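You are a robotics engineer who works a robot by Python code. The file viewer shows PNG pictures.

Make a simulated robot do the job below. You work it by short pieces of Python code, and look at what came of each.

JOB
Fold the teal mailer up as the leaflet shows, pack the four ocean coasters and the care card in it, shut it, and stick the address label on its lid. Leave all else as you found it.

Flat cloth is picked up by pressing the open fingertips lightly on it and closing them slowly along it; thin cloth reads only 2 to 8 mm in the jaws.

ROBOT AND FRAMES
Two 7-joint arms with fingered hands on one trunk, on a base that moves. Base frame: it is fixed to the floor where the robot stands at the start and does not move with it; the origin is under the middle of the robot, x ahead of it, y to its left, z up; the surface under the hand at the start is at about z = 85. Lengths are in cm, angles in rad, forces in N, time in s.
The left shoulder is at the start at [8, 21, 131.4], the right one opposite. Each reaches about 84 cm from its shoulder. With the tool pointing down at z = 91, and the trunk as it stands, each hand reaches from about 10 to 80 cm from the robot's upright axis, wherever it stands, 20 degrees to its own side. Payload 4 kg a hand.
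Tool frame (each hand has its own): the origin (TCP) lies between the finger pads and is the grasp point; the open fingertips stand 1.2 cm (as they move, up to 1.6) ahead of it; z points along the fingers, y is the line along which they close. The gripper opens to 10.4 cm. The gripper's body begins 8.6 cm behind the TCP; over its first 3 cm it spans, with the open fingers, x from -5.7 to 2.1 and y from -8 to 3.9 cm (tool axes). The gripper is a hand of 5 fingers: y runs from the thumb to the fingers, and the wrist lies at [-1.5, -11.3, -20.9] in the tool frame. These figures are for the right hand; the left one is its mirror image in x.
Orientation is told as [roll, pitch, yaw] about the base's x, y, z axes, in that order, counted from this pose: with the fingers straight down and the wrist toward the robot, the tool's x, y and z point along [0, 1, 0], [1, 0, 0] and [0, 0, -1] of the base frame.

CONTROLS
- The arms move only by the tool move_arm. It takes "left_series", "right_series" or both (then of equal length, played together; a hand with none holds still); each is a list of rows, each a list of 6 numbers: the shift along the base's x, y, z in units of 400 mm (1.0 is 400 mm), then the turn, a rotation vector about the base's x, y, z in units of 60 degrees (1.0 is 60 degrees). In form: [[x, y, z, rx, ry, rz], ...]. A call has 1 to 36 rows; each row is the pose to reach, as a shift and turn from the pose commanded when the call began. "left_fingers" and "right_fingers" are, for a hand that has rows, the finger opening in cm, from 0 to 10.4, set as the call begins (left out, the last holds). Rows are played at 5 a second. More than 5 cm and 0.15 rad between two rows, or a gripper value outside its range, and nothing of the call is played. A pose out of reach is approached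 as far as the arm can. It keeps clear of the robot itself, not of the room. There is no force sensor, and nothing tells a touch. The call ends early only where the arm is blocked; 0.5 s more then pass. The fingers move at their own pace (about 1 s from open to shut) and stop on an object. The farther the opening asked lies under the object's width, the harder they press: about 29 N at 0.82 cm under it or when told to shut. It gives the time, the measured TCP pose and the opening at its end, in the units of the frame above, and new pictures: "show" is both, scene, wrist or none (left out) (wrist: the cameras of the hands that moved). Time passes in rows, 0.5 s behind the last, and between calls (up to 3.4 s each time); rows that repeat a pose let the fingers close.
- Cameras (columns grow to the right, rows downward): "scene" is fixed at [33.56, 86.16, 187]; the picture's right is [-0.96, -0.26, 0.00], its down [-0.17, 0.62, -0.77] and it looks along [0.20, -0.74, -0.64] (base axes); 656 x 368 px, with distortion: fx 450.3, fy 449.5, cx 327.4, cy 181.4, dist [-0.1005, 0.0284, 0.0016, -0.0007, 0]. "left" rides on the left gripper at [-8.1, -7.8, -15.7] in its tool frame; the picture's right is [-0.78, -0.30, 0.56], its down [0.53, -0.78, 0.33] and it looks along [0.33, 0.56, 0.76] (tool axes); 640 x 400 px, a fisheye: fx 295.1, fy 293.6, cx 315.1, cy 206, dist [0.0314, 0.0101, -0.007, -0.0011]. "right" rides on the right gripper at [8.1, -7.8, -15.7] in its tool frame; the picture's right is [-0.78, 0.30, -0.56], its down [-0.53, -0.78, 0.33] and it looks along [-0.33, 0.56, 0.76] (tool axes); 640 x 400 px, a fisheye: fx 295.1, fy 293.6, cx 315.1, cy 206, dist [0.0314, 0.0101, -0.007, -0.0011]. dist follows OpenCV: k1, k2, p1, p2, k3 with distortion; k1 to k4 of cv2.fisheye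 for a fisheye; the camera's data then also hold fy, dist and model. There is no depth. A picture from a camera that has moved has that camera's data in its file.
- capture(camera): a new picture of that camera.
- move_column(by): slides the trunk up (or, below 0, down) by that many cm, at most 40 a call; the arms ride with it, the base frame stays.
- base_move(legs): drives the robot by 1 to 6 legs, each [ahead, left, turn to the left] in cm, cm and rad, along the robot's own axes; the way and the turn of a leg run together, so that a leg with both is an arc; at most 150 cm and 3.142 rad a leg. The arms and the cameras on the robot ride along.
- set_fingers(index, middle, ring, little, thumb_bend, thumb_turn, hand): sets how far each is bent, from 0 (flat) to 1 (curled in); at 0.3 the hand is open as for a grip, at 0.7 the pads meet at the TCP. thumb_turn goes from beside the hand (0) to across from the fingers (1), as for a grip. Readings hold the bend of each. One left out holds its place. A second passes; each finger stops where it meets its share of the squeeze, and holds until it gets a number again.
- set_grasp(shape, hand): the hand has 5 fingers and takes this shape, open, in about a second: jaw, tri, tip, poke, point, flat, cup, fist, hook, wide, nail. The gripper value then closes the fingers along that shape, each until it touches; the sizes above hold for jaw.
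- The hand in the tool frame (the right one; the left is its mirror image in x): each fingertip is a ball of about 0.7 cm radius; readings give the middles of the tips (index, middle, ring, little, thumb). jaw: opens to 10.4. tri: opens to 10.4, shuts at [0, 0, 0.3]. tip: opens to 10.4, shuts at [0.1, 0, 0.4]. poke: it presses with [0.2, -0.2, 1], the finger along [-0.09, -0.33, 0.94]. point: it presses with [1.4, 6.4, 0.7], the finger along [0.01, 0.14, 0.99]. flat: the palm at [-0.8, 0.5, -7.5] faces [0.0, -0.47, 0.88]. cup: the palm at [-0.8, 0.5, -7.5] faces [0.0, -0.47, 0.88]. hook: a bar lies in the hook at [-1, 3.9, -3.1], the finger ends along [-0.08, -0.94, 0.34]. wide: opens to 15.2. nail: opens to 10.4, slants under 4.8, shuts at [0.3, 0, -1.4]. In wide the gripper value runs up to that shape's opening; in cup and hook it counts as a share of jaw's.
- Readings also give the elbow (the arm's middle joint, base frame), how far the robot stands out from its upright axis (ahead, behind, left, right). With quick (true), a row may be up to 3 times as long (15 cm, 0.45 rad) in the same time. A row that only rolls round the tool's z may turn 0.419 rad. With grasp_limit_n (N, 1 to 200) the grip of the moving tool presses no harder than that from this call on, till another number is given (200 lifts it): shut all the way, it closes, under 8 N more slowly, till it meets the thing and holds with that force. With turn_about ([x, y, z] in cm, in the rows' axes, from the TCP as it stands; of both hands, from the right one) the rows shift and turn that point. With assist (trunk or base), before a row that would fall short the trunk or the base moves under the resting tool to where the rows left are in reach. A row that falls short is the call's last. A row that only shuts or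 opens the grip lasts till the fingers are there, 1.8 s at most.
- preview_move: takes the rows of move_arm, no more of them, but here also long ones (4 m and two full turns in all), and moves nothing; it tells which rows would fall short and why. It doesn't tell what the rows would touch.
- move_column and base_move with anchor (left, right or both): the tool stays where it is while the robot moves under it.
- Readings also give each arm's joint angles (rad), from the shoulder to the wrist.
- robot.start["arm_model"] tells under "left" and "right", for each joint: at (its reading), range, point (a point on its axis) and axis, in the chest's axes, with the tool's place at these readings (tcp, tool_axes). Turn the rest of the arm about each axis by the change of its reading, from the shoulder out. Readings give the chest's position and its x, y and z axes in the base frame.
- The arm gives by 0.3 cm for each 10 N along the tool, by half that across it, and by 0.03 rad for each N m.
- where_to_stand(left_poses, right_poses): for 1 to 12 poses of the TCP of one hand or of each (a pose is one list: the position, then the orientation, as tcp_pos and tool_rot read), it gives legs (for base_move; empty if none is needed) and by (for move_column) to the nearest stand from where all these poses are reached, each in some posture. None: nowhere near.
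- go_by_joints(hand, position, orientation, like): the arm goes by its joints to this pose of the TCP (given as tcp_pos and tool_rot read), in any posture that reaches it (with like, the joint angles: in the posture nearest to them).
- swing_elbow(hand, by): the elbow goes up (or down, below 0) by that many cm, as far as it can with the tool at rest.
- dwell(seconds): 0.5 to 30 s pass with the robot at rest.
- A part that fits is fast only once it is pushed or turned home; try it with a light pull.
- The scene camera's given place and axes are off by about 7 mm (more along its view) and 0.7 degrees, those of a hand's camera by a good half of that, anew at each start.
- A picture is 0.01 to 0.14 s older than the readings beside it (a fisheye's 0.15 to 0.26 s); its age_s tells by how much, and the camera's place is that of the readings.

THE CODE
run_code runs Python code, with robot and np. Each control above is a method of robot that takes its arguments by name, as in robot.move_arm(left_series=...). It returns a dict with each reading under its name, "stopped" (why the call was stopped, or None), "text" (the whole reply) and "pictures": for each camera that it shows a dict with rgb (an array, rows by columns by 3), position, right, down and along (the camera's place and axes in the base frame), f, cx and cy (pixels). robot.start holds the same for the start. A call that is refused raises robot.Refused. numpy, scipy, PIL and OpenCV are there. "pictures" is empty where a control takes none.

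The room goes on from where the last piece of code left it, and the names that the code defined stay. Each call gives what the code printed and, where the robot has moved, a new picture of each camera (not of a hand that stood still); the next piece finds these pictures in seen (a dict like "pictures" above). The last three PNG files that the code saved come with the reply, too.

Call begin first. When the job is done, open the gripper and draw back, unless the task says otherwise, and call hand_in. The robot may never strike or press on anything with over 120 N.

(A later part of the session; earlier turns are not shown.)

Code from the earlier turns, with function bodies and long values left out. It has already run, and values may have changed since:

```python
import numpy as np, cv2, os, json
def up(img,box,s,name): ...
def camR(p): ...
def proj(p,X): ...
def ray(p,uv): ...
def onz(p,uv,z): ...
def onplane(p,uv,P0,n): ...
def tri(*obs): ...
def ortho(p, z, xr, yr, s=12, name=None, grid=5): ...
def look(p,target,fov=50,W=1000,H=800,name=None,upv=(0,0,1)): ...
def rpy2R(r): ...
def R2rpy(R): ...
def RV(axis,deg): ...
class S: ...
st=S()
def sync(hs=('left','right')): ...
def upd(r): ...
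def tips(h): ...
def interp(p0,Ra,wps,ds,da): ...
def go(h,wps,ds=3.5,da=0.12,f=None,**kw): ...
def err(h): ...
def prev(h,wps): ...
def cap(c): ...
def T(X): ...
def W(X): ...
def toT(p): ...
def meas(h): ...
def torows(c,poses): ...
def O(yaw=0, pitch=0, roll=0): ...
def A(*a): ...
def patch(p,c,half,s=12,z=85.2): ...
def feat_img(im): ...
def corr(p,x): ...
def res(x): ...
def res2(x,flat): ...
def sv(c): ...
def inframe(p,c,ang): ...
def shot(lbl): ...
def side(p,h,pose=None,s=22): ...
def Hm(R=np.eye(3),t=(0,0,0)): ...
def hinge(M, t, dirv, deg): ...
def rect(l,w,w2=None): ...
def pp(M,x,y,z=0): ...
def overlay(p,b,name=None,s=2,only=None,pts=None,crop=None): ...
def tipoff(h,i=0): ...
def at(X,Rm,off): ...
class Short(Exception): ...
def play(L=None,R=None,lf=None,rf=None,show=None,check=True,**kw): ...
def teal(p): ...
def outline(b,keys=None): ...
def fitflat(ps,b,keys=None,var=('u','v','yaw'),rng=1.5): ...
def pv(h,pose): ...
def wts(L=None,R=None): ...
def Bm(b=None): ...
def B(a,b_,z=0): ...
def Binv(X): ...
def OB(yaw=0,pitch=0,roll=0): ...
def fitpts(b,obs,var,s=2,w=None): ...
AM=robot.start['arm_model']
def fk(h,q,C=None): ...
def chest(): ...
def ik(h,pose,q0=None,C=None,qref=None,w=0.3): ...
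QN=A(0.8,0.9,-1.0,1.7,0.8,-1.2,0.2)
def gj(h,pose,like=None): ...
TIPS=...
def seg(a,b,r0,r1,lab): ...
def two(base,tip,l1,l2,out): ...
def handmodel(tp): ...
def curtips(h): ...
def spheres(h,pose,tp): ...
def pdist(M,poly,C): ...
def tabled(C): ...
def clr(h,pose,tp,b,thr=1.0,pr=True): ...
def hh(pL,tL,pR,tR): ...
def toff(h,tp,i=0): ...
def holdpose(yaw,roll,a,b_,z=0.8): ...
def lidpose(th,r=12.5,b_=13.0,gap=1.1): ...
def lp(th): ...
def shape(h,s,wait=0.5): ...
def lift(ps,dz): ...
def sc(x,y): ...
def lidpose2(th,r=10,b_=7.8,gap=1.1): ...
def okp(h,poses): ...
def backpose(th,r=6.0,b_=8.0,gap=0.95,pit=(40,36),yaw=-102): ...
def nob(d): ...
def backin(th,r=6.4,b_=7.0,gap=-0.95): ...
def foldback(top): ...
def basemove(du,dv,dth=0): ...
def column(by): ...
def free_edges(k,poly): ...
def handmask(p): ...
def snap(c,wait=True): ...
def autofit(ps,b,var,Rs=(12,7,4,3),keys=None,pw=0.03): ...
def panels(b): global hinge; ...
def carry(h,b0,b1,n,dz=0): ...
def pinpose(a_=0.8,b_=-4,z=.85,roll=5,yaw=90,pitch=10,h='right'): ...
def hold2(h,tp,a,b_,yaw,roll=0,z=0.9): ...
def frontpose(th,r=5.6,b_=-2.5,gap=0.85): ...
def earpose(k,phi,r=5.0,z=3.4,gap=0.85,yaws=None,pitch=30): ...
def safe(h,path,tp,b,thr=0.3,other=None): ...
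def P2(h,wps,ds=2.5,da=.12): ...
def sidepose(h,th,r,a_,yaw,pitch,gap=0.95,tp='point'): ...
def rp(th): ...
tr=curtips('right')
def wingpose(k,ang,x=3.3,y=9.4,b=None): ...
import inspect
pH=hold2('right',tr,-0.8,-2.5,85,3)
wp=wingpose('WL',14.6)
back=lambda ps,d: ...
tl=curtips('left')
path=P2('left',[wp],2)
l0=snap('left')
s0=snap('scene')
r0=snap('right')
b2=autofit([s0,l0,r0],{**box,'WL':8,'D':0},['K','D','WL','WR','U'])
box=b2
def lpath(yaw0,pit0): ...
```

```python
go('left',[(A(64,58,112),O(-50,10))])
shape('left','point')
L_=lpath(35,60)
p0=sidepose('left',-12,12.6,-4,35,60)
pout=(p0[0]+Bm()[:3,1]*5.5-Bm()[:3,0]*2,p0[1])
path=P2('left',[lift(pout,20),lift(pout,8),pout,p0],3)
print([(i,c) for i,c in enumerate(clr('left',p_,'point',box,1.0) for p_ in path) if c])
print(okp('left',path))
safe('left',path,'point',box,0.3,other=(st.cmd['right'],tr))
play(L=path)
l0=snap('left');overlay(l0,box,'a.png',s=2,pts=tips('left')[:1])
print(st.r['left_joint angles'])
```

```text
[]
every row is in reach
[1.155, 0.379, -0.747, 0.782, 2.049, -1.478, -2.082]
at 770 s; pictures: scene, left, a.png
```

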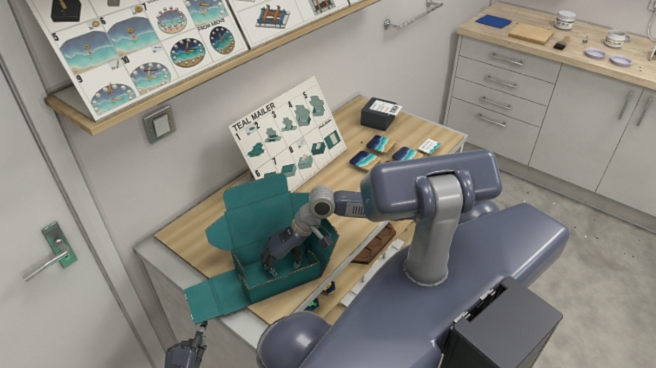

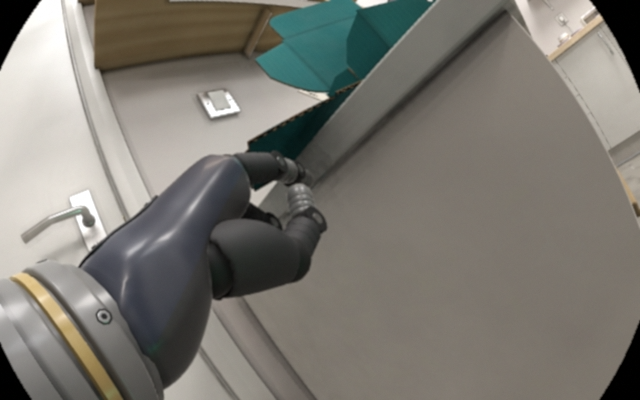

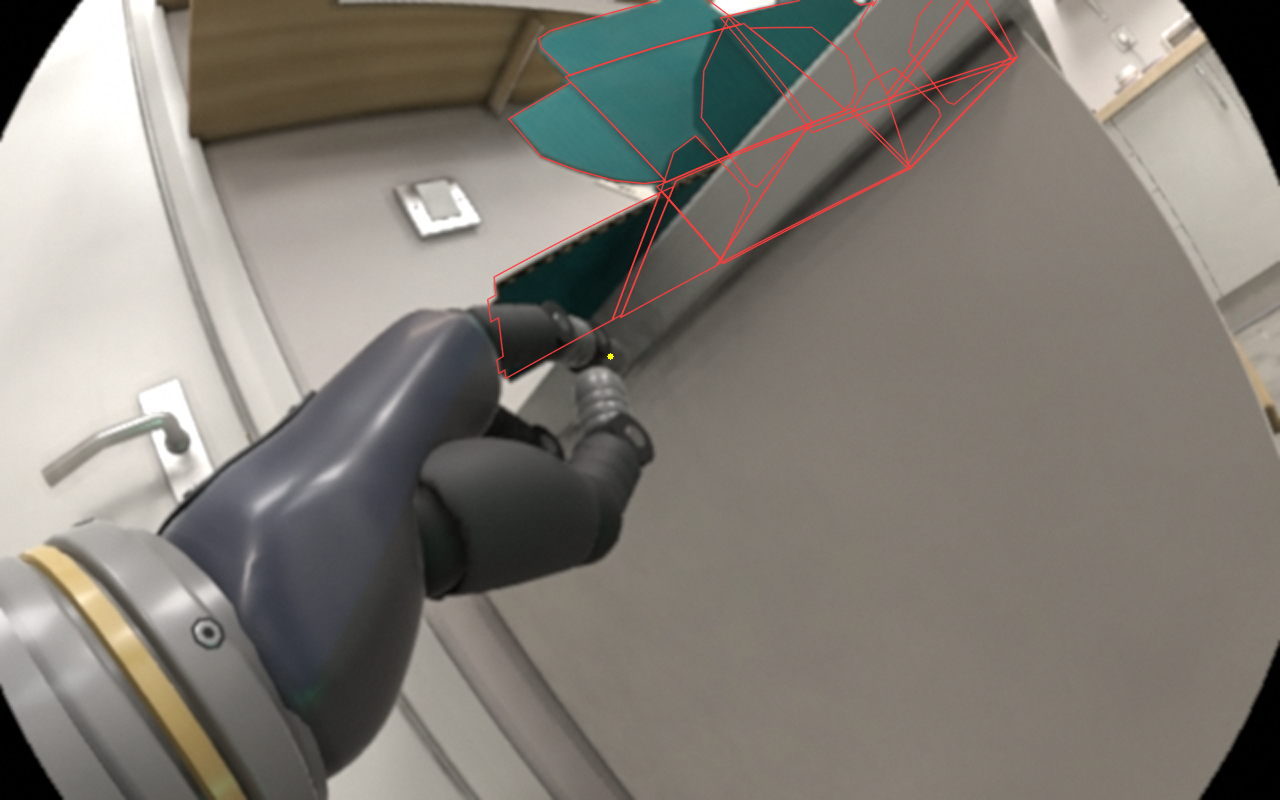

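```python
path=P2('left',[p_ for th,p_ in L_ if th<=50],1.5)
play(L=path)
print(err('left'))
s0=snap('scene');r0=snap('right');l0=snap('left')
b2=autofit([s0,r0,l0],{**box,'L':46,'L1':8},['L','L1'],keys=['L','L2'])
overlay(l0,b2,'a.png',s=2);overlay(r0,b2,'b.png',s=2);overlay(s0,b2,'c.png',s=4,crop=(110,148,430,368))
```

```text
(array([ 0.03,  0.26, -0.09]), array([-0.36,  0.04,  0.25]))
{'L': 44.28, 'L1': 5.57} {'L': 26, 'L2': 30} 0.25
at 774 s; pictures: scene, left, a.png, b.png, c.png
```

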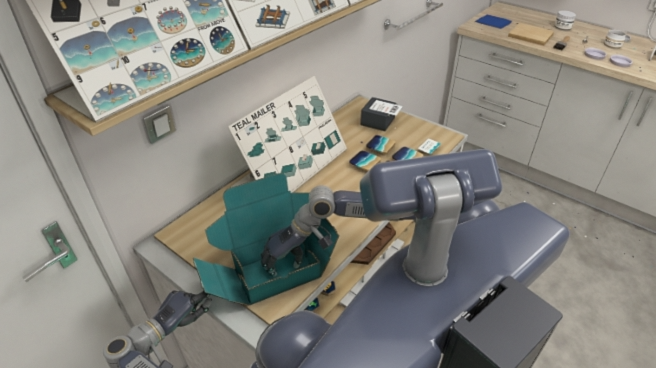

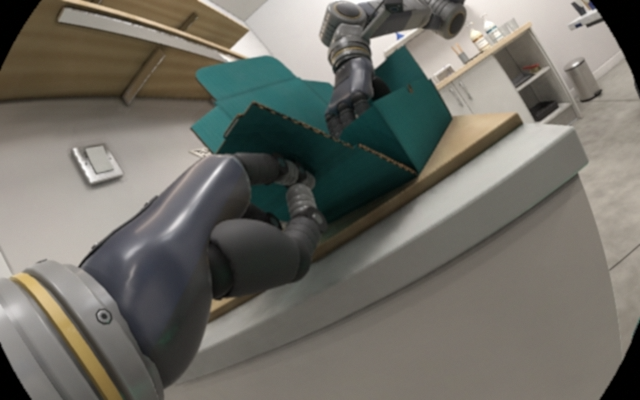

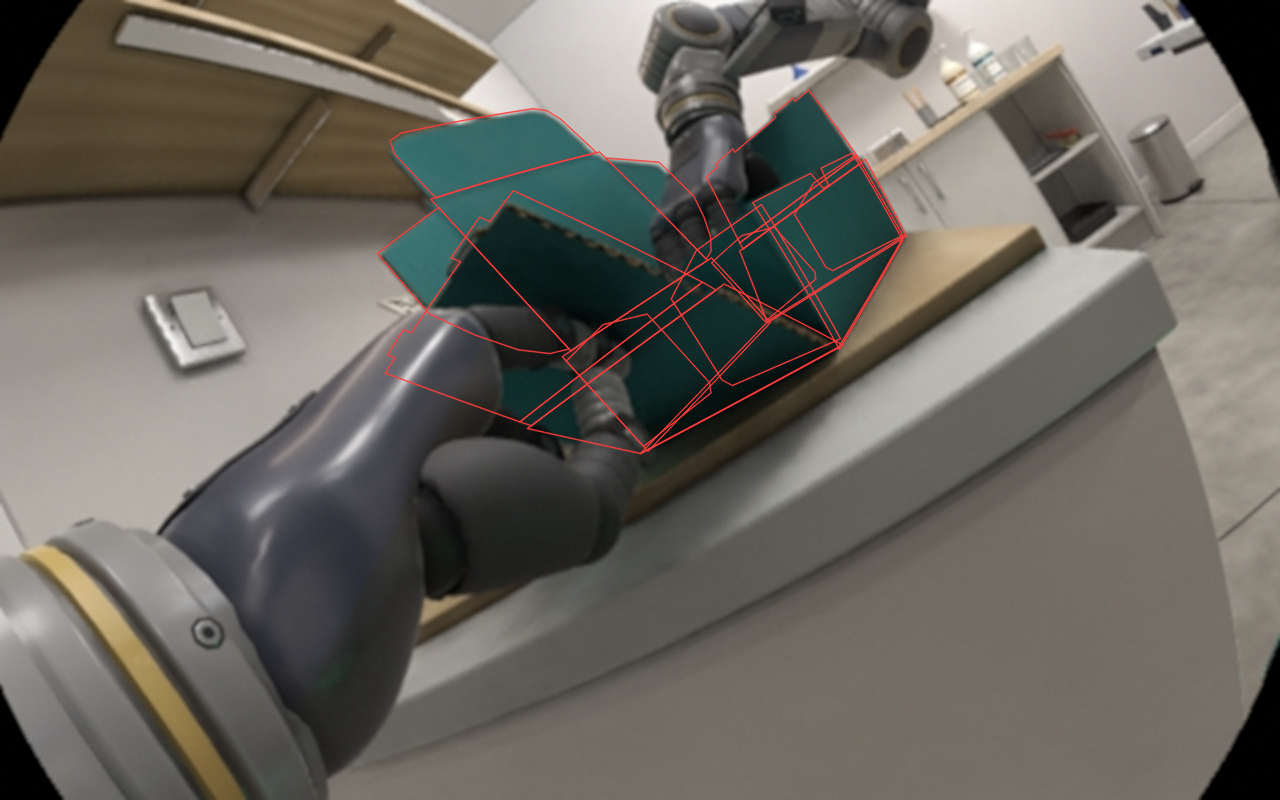

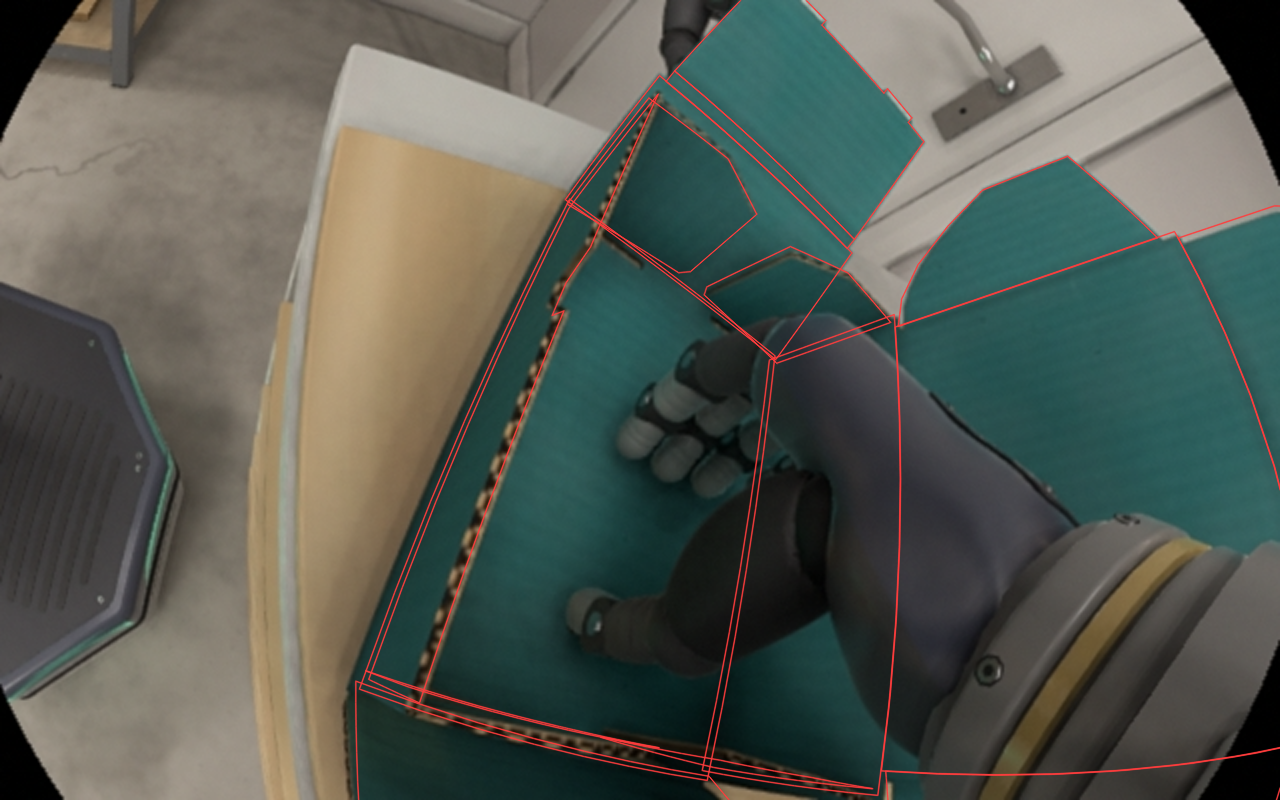

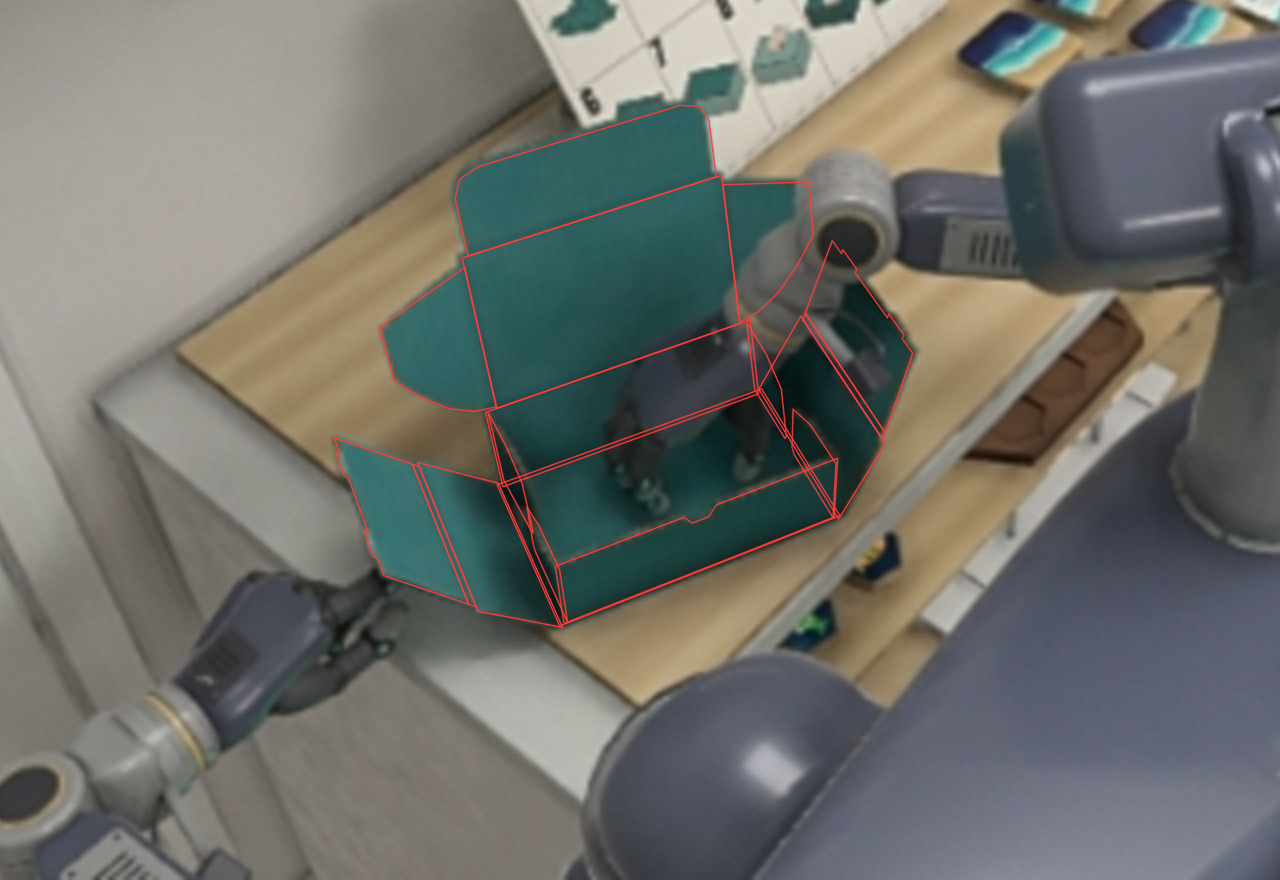

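```python
path=P2('left',[p_ for th,p_ in L_ if th>50],1.2)
play(L=path)
print(err('left'))
s0=snap('scene');r0=snap('right');l0=snap('left')
b2=autofit([s0,r0,l0],{**box,'L':88,'L1':3},['L','L1'],keys=['L','L2'])
overlay(l0,b2,'a.png',s=2);overlay(r0,b2,'b.png',s=2);overlay(s0,b2,'c.png',s=4,crop=(110,148,430,368))
```

```text
(array([-0.06,  0.22, -0.12]), array([-0.13, -0.  , -0.12]))
{'L': 95.35, 'L1': -8.37} {'L': 19, 'L2': 8} 0.77
at 778 s; pictures: scene, left, a.png, b.png, c.png
```

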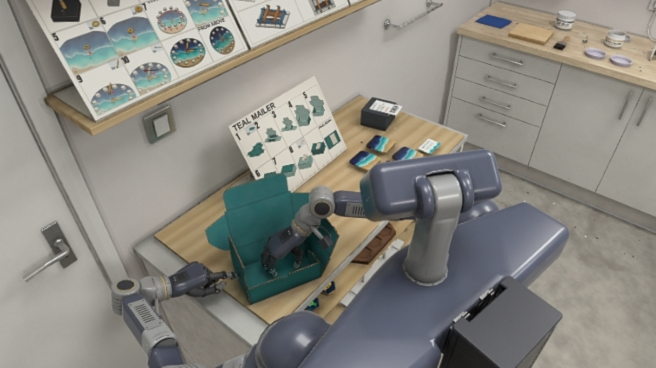

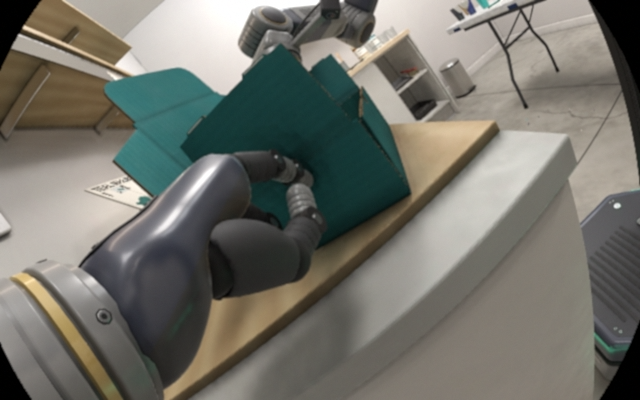

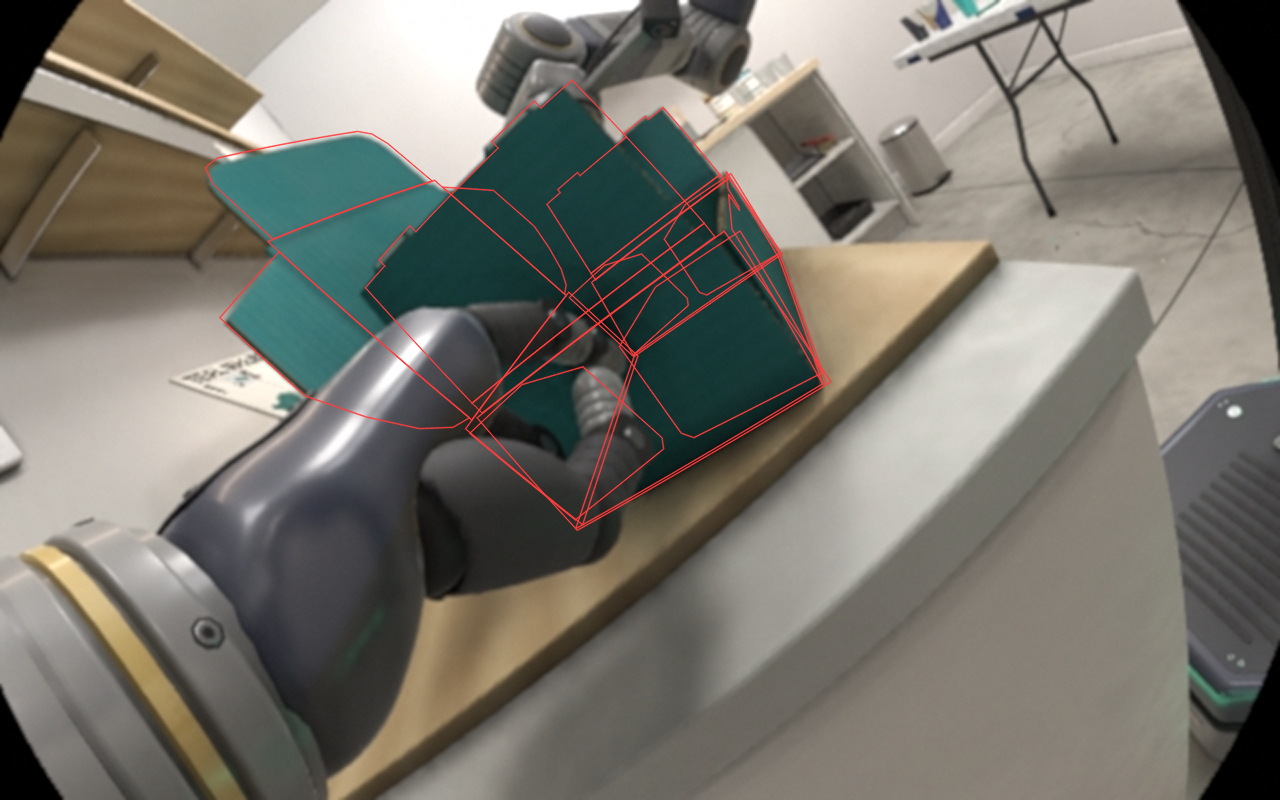

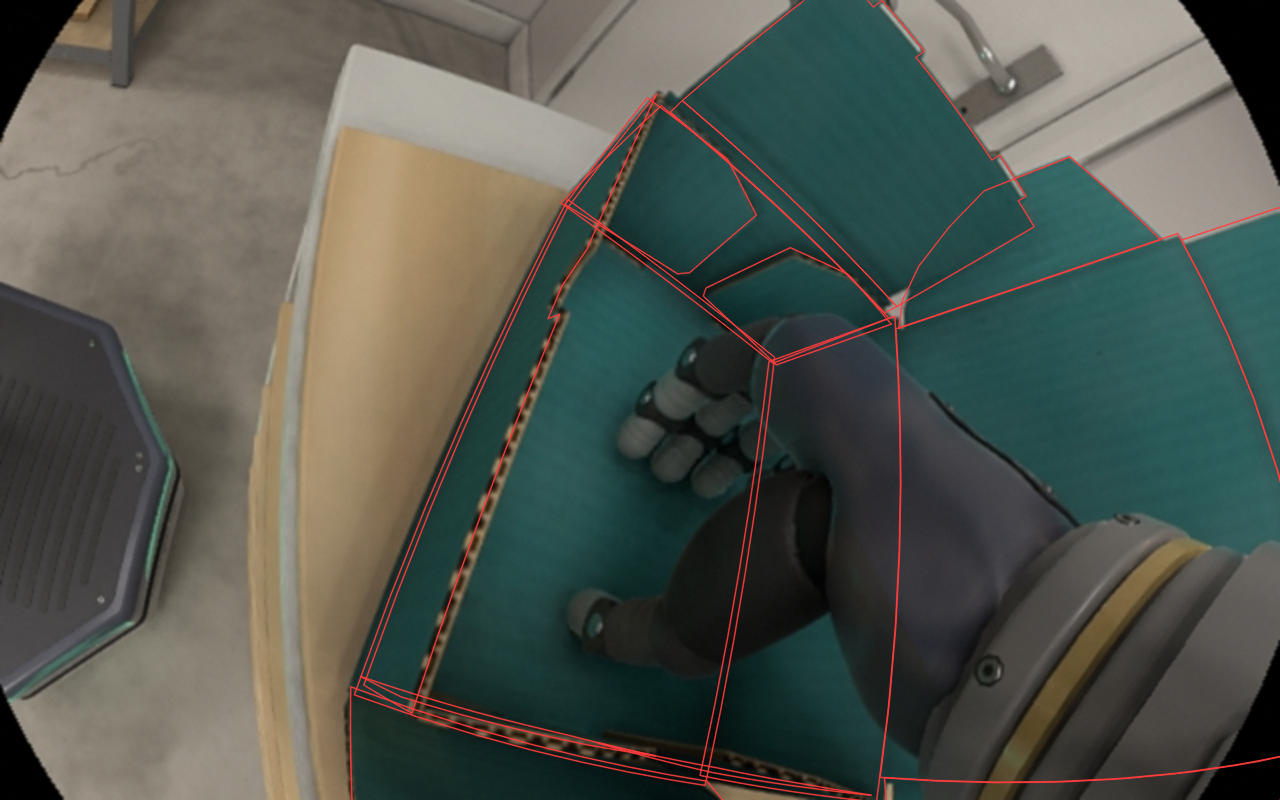

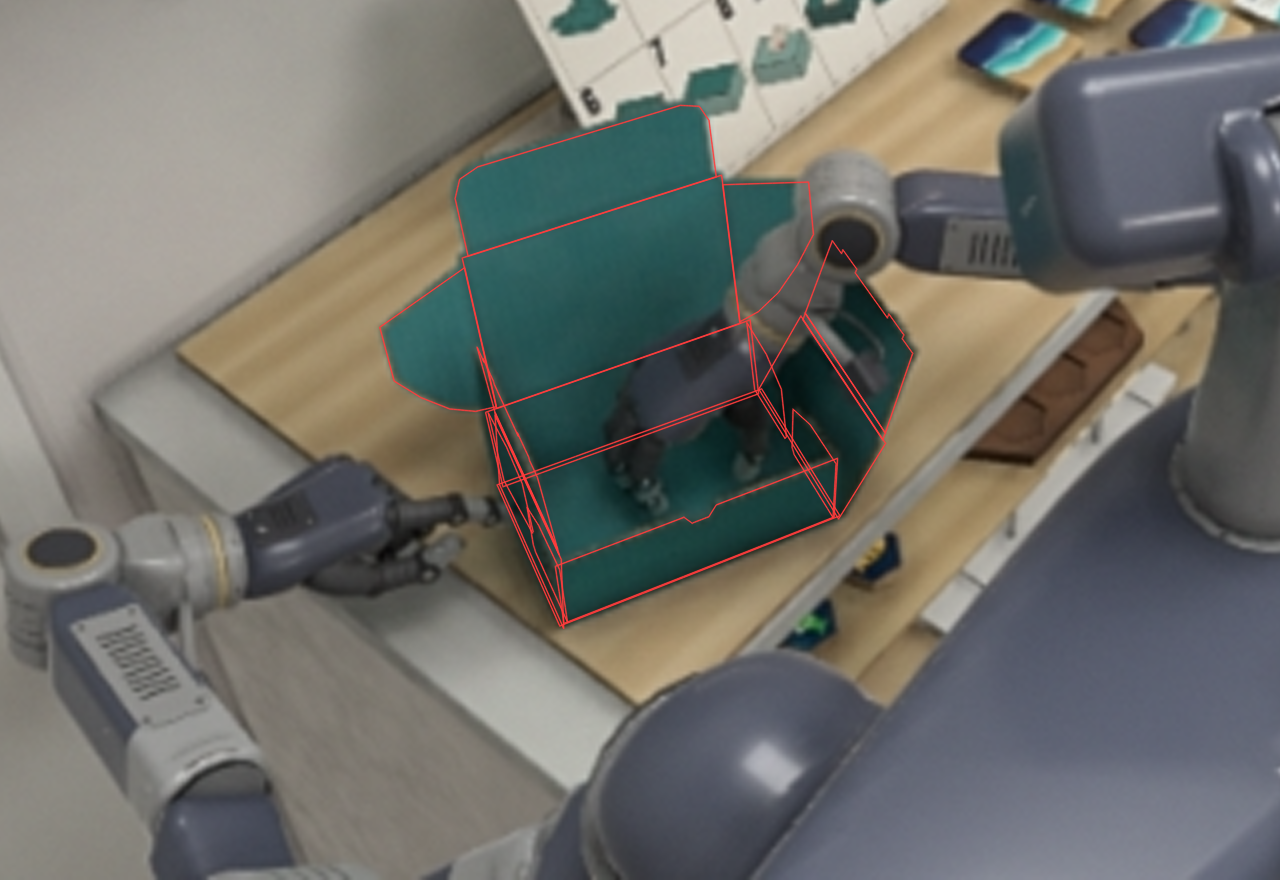

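```python
go('left',[sidepose('left',75,6.2,-1,85,35),sidepose('left',55,7,-1,85,35,gap=1.5)],ds=1.2)
c=st.cmd['left'];go('left',[(c[0]+Bm()[:3,1]*6+A(0,0,5),OB(-80,30))])
shape('left','jaw')
play(L=[st.cmd['left']]*2,lf=5.4)
s0=snap('scene');r0=snap('right');l0=snap('left')
b2=autofit([s0,r0,l0],{**box,'L':60,'L1':2},['L','L1'],keys=['L','L2'])
overlay(l0,b2,'a.png',s=2);overlay(s0,b2,'c.png',s=4,crop=(110,148,430,368))
print(curtips('left'))
Pn=panels({**box,'L':90,'L1':90,'L2':90,'F':90,'K':90})
for k in('L','L1','L2','FL','KL'): print(k,[Binv(pp(Pn[k][0],*q)).round(2).tolist() for q in Pn[k][1]])
print(AM['left']['range'])
```

```text
{'L': 55.47, 'L1': 7.61} {'L': 26, 'L2': 39} 0.51
[[ 0.54  3.41  0.42]
 [-1.13  3.38  0.43]
 [-2.67  3.47 -0.01]
 [-4.24  3.77 -1.21]
 [ 0.03 -3.49  0.32]]
L [[6.8, 10.12, -0.2], [6.8, 10.12, 6.94], [-6.8, 10.12, 6.94], [-6.8, 10.12, -0.2]]
L1 [[6.4, 10.32, 6.74], [6.4, 9.67, 6.74], [-6.4, 9.67, 6.74], [-6.4, 10.32, 6.74]]
L2 [[6.4, 9.87, 6.94], [6.1, 9.87, -0.0], [4.61, 9.87, -0.0], [4.61, 9.87, -0.35], [2.43, 9.87, -0.35], [2.43, 9.87, -0.0], [-2.43, 9.87, -0.0], [-2.43, 9.87, -0.35], [-4.61, 9.87, -0.35], [-4.61, 9.87, -0.0], [-6.1, 9.87, -0.0], [-6.4, 9.87, 6.94]]
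FL [[-6.64, 9.77, 0.15], [-0.69, 9.87, 0.15], [-0.34, 9.88, 0.59], [-0.34, 9.88, 5.16], [-2.87, 9.84, 6.45], [-6.64, 9.77, 6.64]]
KL [[6.65, 9.77, 0.15], [0.71, 9.56, 0.15], [0.36, 9.55, 0.59], [0.36, 9.55, 5.16], [2.89, 9.64, 6.45], [6.65, 9.77, 6.64]]
[[-1.8675, 1.8675], [-1.15192, 2.16421], [-2.56563, 2.56563], [0.03491, 2.56563], [-2.86234, 2.86234], [-2.00713, 2.00713], [-3.00197, 3.00197]]
at 786 s; pictures: scene, left, a.png, c.png
```

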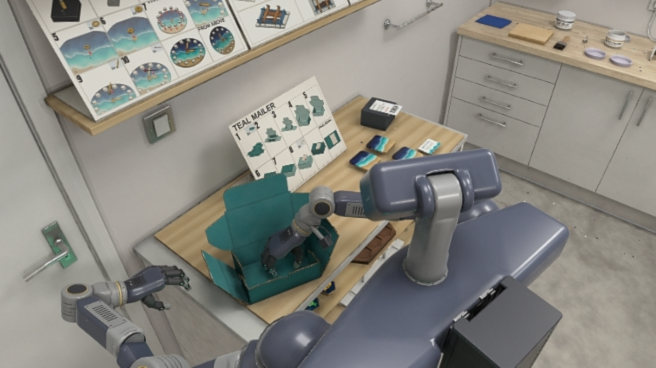

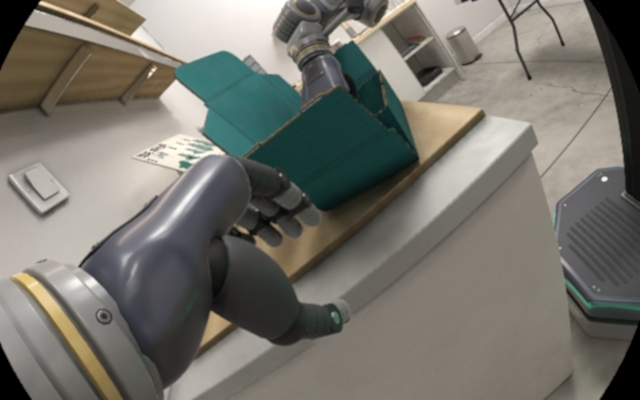

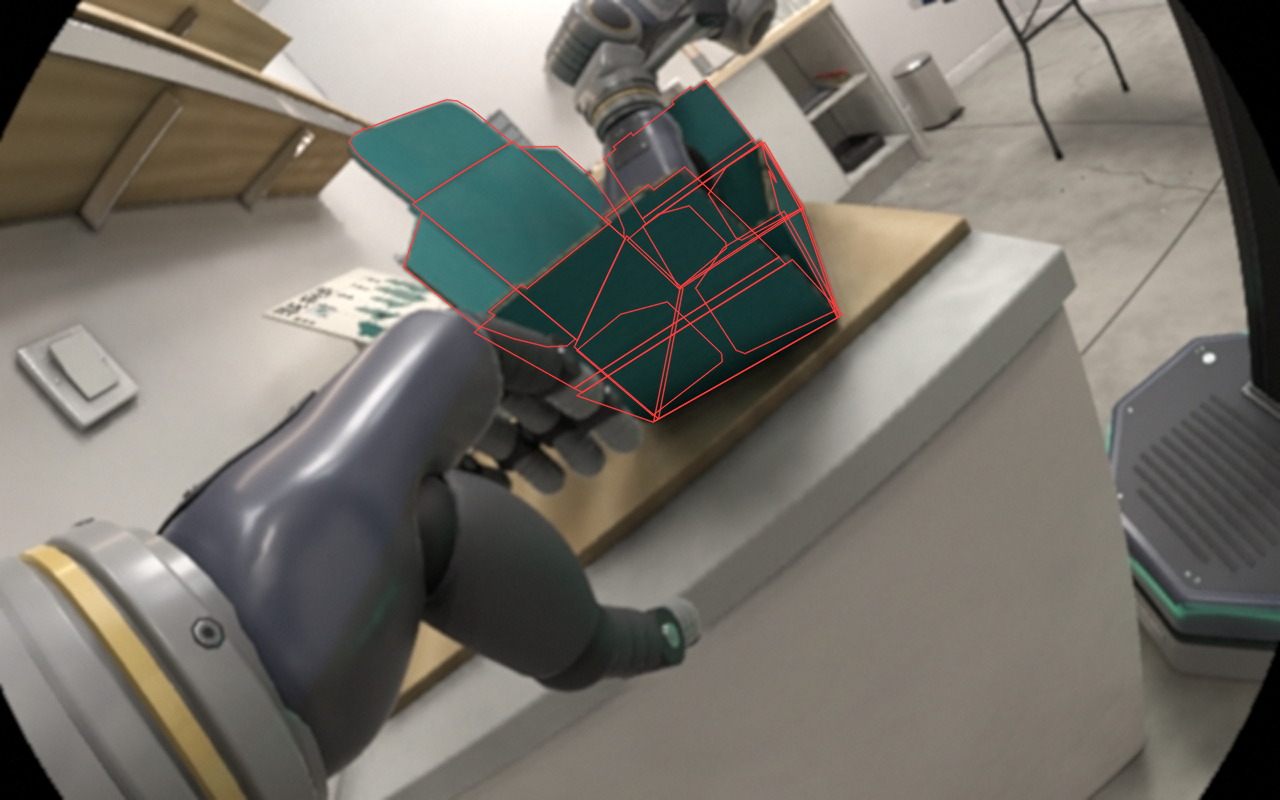

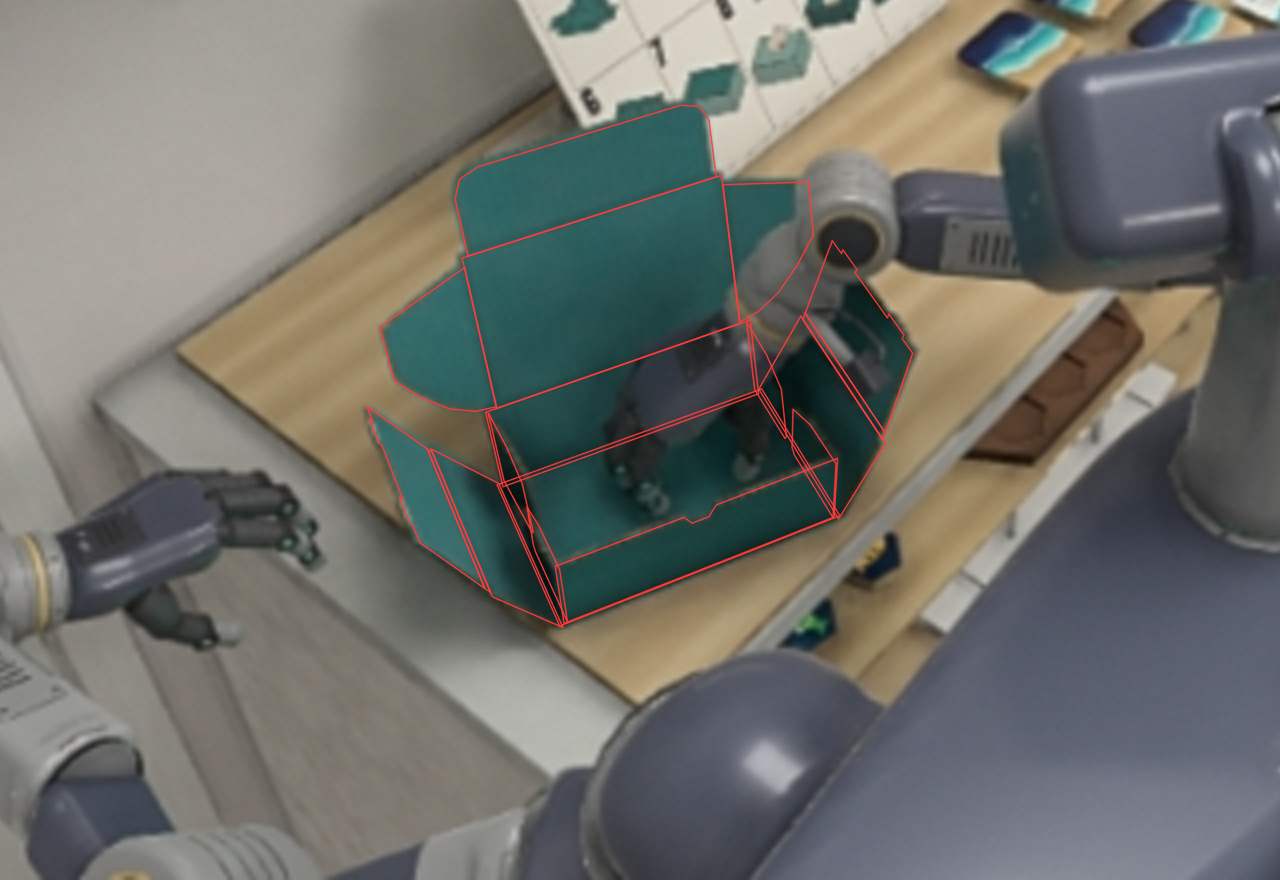

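```python
box=b2
def jt(w):
    a0=np.array(TIPS['shut']);a1=A(*[[0.58,3.43,0.41],[-1.12,3.40,0.41],[-2.72,3.48,0],[-4.24,3.7,-1.22],[0,-3.5,0.33]]);a2=np.array(TIPS['jaw'])
    return a0+(a1-a0)*w/5.4 if w<=5.4 else a1+(a2-a1)*(w-5.4)/5
def rollpose(h,fb,fz,pitch,w,a_=-1.2):
    sg=1 if h=='left' else -1;t=jt(w);of=A(0,(t[0,1]+t[1,1])/2,0.41)
    return at(B(a_,sg*fb,fz),OB(-sg*90,pitch),of)
def fpos(psi,r,g=0.95):
    t=np.radians(psi);H=A(10.12,6.74)+0.45*A(-np.sin(t/2),np.cos(t/2))
    return H+r*A(-np.sin(t),np.cos(t))+g*A(np.cos(t),np.sin(t))
def rollplan(tb_=11.1):
    pl=[]
    for ph in (52,62,72,82):
        t=np.radians(ph);pl.append((ph,0,10.32+12.3*np.cos(t)+1.25*np.sin(t),-.2+12.3*np.sin(t)-1.25*np.cos(t),45,5.4))
    for psi,r,pt in [(0,5,45),(15,5,45),(30,5,42),(45,5,38),(60,5,33),(75,5,28)]:
        pl.append((90,psi,*fpos(psi,r,1.15 if psi<20 else .95),pt,5.4))
    for psi,r,pt in [(90,4.95,21),(100,4.9,18),(110,4.9,15),(120,5.0,12),(130,5.0,9),(140,5.0,6),(150,5.0,4),(160,5.0,2),(170,5.0,0),(180,5.0,0)]:
        f_=fpos(psi,r,.75);w=(tb_-f_[0])/np.cos(np.radians(pt))-1.5
        pl.append((90,psi,*f_,pt,round(w,2)))
    return pl
PL=rollplan()
for wH,bH in [(3,-4.6),(2,-5),(0,-5.5)]:
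    tH=jt(wH);pH2=hold2('right',tH,-0.8,bH,88,3)
    print('hold',wH,bH,nob(clr('right',pH2,tH,box,1.2)),pv('right',pH2))
    print('   ',[(psi,hh(rollpose('left',fb,fz,pt,w),jt(w),pH2,tH)[0],min([9]+[v for k,v in clr('right',pH2,tH,{**box,'L':ph,'L1':psi/2,'L2':psi/2},9).items() if k[:2]=='L2'])) for ph,psi,fb,fz,pt,w in PL[7:16]])
for ph,psi,fb,fz,pt,w in PL:
    p_=rollpose('left',fb,fz,pt,w);c=clr('left',p_,jt(w),{**box,'L':ph,'L1':psi/2,'L2':psi/2},0.5)
    print(ph,psi,round(fb,2),round(fz,2),pt,w,'thumb',Binv(p_[0]+p_[1]@toff('left',jt(w),4)).round(1),c)
print(okp('left',[rollpose('left',*x[2:]) for x in PL]))
```

```text
hold 3 -4.6 {'FR:thumb_tip': 0.8, 'FR:thumb': -0.2} every row is in reach
    [(45, 7.3, 6.4), (60, 6.0, 4.6), (75, 5.1, 3.4), (90, 4.3, 2.8), (100, 4.0, 2.5), (110, 3.8, 2.6), (120, 3.6, 3.2), (130, 3.7, 4.2), (140, 3.8, 5.3)]
hold 2 -5 {'base:index': 1.2, 'FR:thumb_tip': 0.8, 'FR:thumb': -0.4, 'R2:wrist': 1.2} every row is in reach
    [(45, 7.7, 6.8), (60, 6.5, 5.0), (75, 5.6, 3.8), (90, 4.8, 3.4), (100, 4.6, 3.3), (110, 4.4, 3.4), (120, 4.3, 3.9), (130, 4.4, 4.9), (140, 4.4, 6.0)]
hold 0 -5.5 {'base:index': 1.2, 'FR:thumb_tip': 1.2, 'FR:thumb': -0.6, 'KR:thumb': 1.0, 'R2:wrist': 0.1} every row is in reach
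    [(45, 8.5, 7.4), (60, 7.3, 5.7), (75, 6.4, 4.6), (90, 5.6, 4.5), (100, 5.5, 4.6), (110, 5.4, 4.9), (120, 5.2, 5.5), (130, 5.3, 6.4), (140, 5.6, 7.5)]
52 0 18.88 8.72 45 5.4 thumb [-1.2 23.8  3.9] {'L2:ring_tip': -0.1, 'L2:little': 0.1, 'L2:index': -0.3, 'L2:middle_tip': -0.1, 'L2:index_tip': -0.2, 'L2:little_tip': 0.2, 'L2:middle': -0.3, 'L2:ring': -0.2}
62 0 17.2 10.07 45 5.4 thumb [-1.2 22.1  5.2] {'L2:ring_tip': 0.2, 'L2:index': 0.0, 'L2:middle_tip': 0.1, 'L2:index_tip': 0.1, 'L2:middle': 0.1, 'L2:ring': 0.2}
72 0 15.31 11.11 45 5.4 thumb [-1.2 20.3  6.3] {'L2:middle': 0.3, 'L2:middle_tip': 0.3, 'L2:index_tip': 0.3, 'L2:index': 0.3}
82 0 13.27 11.81 45 5.4 thumb [-1.2 18.2  7. ] {'L2:index_tip': 0.5}
90 0 11.27 12.19 45 5.4 thumb [-1.2 16.2  7.4] {'L2:ring_tip': 0.4, 'L2:index': 0.4, 'L2:middle_tip': 0.2, 'L2:index_tip': 0.2, 'L2:middle': 0.5}
90 15 9.88 12.31 45 5.4 thumb [-1.2 14.8  7.5] {'L2:ring_tip': 0.5, 'L2:middle_tip': 0.1, 'L2:index_tip': 0.1}
90 30 8.33 11.98 42 5.4 thumb [-1.2 13.5  7.4] {'L2:ring_tip': 0.2, 'L2:middle_tip': -0.1, 'L2:index_tip': -0.1}
90 45 7.08 11.36 38 5.4 thumb [-1.2 12.6  7.2] {'L2:ring_tip': 0.2, 'L2:middle_tip': -0.2, 'L2:index_tip': -0.2}
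90 60 6.04 10.45 33 5.4 thumb [-1.2 11.9  6.8] {'L2:ring_tip': 0.2, 'L2:middle_tip': -0.2, 'L2:index_tip': -0.2}
90 75 5.26 9.31 28 5.4 thumb [-1.2 11.4  6.1] {'L:thumb_tip': 0.3, 'L2:ring_tip': 0.2, 'L2:middle_tip': -0.2, 'L2:index_tip': -0.2}
90 90 4.85 7.81 21 5.19 thumb [-1.2 11.1  5.5] {'FL:thumb_tip': 0.3, 'L:thumb_tip': 0.0, 'L2:ring_tip': 0.1, 'L2:middle_tip': -0.3, 'L2:index_tip': -0.3}
90 100 4.82 6.92 18 5.1 thumb [-1.2 11.1  5. ] {'FL:thumb_tip': 0.3, 'L:thumb_tip': 0.0, 'L2:ring_tip': 0.1, 'L2:middle_tip': -0.3, 'L2:index_tip': -0.3}
90 110 4.89 6.03 15 4.93 thumb [-1.2 11.1  4.4] {'FL:thumb_tip': 0.3, 'L:thumb_tip': 0.0, 'L2:ring_tip': 0.1, 'L2:middle_tip': -0.3, 'L2:index_tip': -0.3}
90 120 5.03 5.11 12 4.71 thumb [-1.2 11.1  3.9] {'FL:thumb_tip': 0.3, 'L:thumb_tip': 0.0, 'L2:ring_tip': 0.1, 'L2:middle_tip': -0.3, 'L2:index_tip': -0.2}
90 130 5.4 4.29 9 4.27 thumb [-1.2 11.1  3.5] {'FL:thumb_tip': 0.3, 'L:thumb_tip': 0.0, 'L2:ring_tip': 0.1, 'L2:middle_tip': -0.2, 'L2:index_tip': -0.2}
90 140 5.91 3.55 6 3.72 thumb [-1.2 11.1  3.1] {'FL:thumb_tip': 0.3, 'L:thumb_tip': 0.0, 'L2:ring_tip': 0.1, 'L2:middle_tip': -0.2, 'L2:index_tip': -0.2}
90 150 6.54 2.9 4 3.08 thumb [-1.2 11.1  2.7] {'FL:thumb_tip': 0.3, 'L:thumb_tip': 0.0, 'L2:ring_tip': 0.1, 'L2:middle_tip': -0.1, 'L2:index_tip': -0.1}
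90 160 7.26 2.38 2 2.34 thumb [-1.2 11.1  2.3] {'FL:thumb_tip': 0.3, 'L:thumb_tip': 0.0, 'L2:ring_tip': 0.1, 'L2:middle_tip': -0.1, 'L2:index_tip': -0.1}
90 170 8.06 1.99 0 1.54 thumb [-1.2 11.1  2.1] {'FL:thumb_tip': 0.3, 'L:thumb_tip': 0.0, 'L2:ring_tip': 0.1, 'L2:middle_tip': -0.0, 'L2:index_tip': -0.0}
90 180 8.92 1.74 0 0.68 thumb [-1.2 11.1  1.8] {'FL:thumb_tip': 0.3, 'FL:middle_tip': 0.3, 'FL:index_tip': 0.2, 'KL:ring_tip': 0.0, 'KL:middle_tip': 0.1, 'KL:little_tip': 0.3, 'L:thumb_tip': 0.0, 'L:middle_tip': 0.4, 'L:index_tip': 0.4, 'L2:ring_tip': 0.1, 'L2:thumb_tip': 0.4, 'L2:middle_tip': 0.0, 'L2:index_tip': 0.0, 'L2:little_tip': 0.3}
every row is in reach
at 786 s; pictures: scene
```

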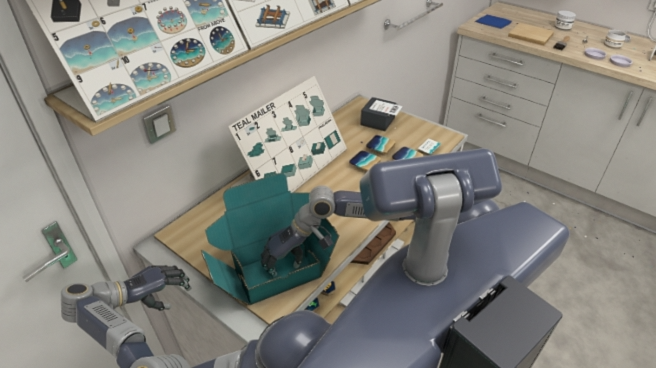

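```python
go('right',[lift(pH,1.5)],ds=1)
play(R=[st.cmd['right']]*2,rf=3.0)
tr=curtips('right')
pH=hold2('right',tr,-0.8,-3.7,88,3)
print(nob(clr('right',pH,tr,box,1.2)))
go('right',[lift(pH,1.5),lift(pH,-0.9)],ds=0.8);print(err('right'))
ps=[rollpose('left',*x[2:]) for x in PL]
pre=(ps[0][0]+Bm()[:3,1]*2,ps[0][1])
go('left',[pre],ds=2)
play(L=P2('left',ps[:7],1.0))
print(err('left'),curtips('left'))
s0=snap('scene');r0=snap('right');l0=snap('left')
b2={**box,'L':90,'L1':15,'L2':15}
overlay(l0,b2,'a.png',s=2);overlay(r0,b2,'b.png',s=2);overlay(s0,b2,'c.png',s=4,crop=(110,148,430,368))
```

```text
{'FR:thumb': 0.6}
(array([ 0.02, -0.04,  0.8 ]), array([-0.23,  0.1 , -0.41]))
Traceback (most recent call last):
  File "code108", line 9, in <module>
    go('left',[pre],ds=2)
    ~~^^^^^^^^^^^^^^^^^^^
  File "code4", line 52, in go
    r=play(L=s,lf=f,**kw) if h=='left' else play(R=s,rf=f,**kw)
      ~~~~^^^^^^^^^^^^^^^
  File "code23", line 13, in play
    if 'fall short' in t: raise Short(t)
                          ^^^^^^^^^^^^^^
Short: left hand would fall short: row 3 (row 3: joint 6 at its end (1 is at the shoulder); short by 1.0 cm and 0.087 rad; the last pose is in reach with the trunk moved by -5.0 cm; with assist the robot looks for a place from which the rows are in reach)
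left fingertips at the last pose, as now bent (base frame): [[82.6, 26.7, 95.0], [83.7, 25.5, 95.0], [84.9, 24.4, 95.3], [86.5, 23.8, 96.3], [86.7, 29.6, 90.2]]
at 790 s; pictures: scene, right
```

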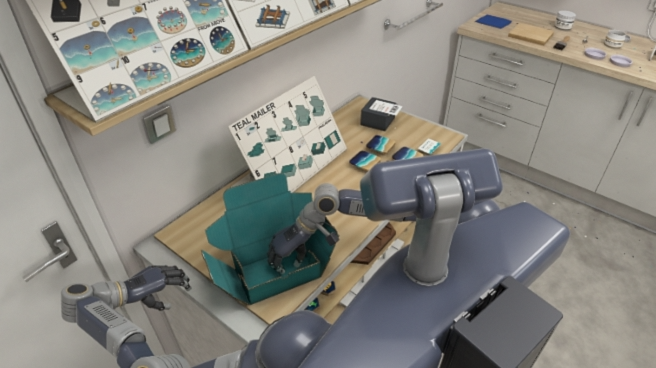

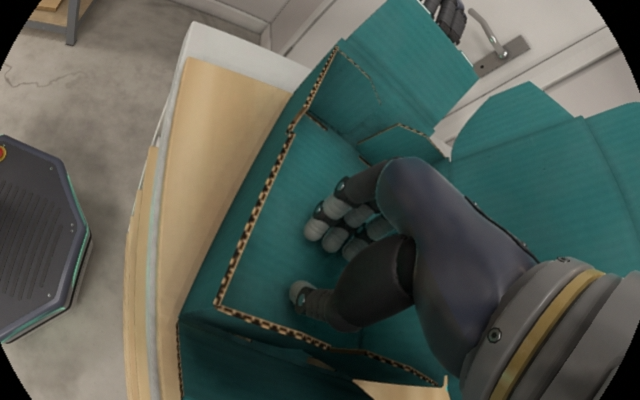

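```python
def rollpose(h,fb,fz,pitch,w,a_=-1.2,yaw=90):
    sg=1 if h=='left' else -1;t=jt(w);of=A(0,(t[0,1]+t[1,1])/2,0.41)
    return at(B(a_,sg*fb,fz),OB(-sg*yaw,pitch),of)
ps=[rollpose('left',*x[2:],yaw=y_) for x,y_ in zip(PL,[80,82,84,86,88]+[90]*20)]
pre=(ps[0][0]+Bm()[:3,1]*1.5,ps[0][1])
path=P2('left',[pre]+ps[:7],1.0)
print(okp('left',path))
play(L=path)
print(err('left'),curtips('left'),st.r['left_joint angles'])
s0=snap('scene');r0=snap('right');l0=snap('left')
b2={**box,'L':90,'L1':15,'L2':15}
overlay(l0,b2,'a.png',s=2);overlay(r0,b2,'b.png',s=2);overlay(s0,b2,'c.png',s=4,crop=(110,148,430,368))
```

```text
every row is in reach
(array([-0.03,  0.13, -0.08]), array([ 0.01,  0.14, -0.2 ])) [[ 0.6   3.34  0.46]
 [-1.13  3.38  0.43]
 [-2.67  3.47 -0.01]
 [-4.24  3.77 -1.21]
 [ 0.03 -3.49  0.32]] [0.616, 0.991, -0.909, 0.902, 2.108, -1.735, -1.536]
at 796 s; pictures: scene, left, a.png, b.png, c.png
```

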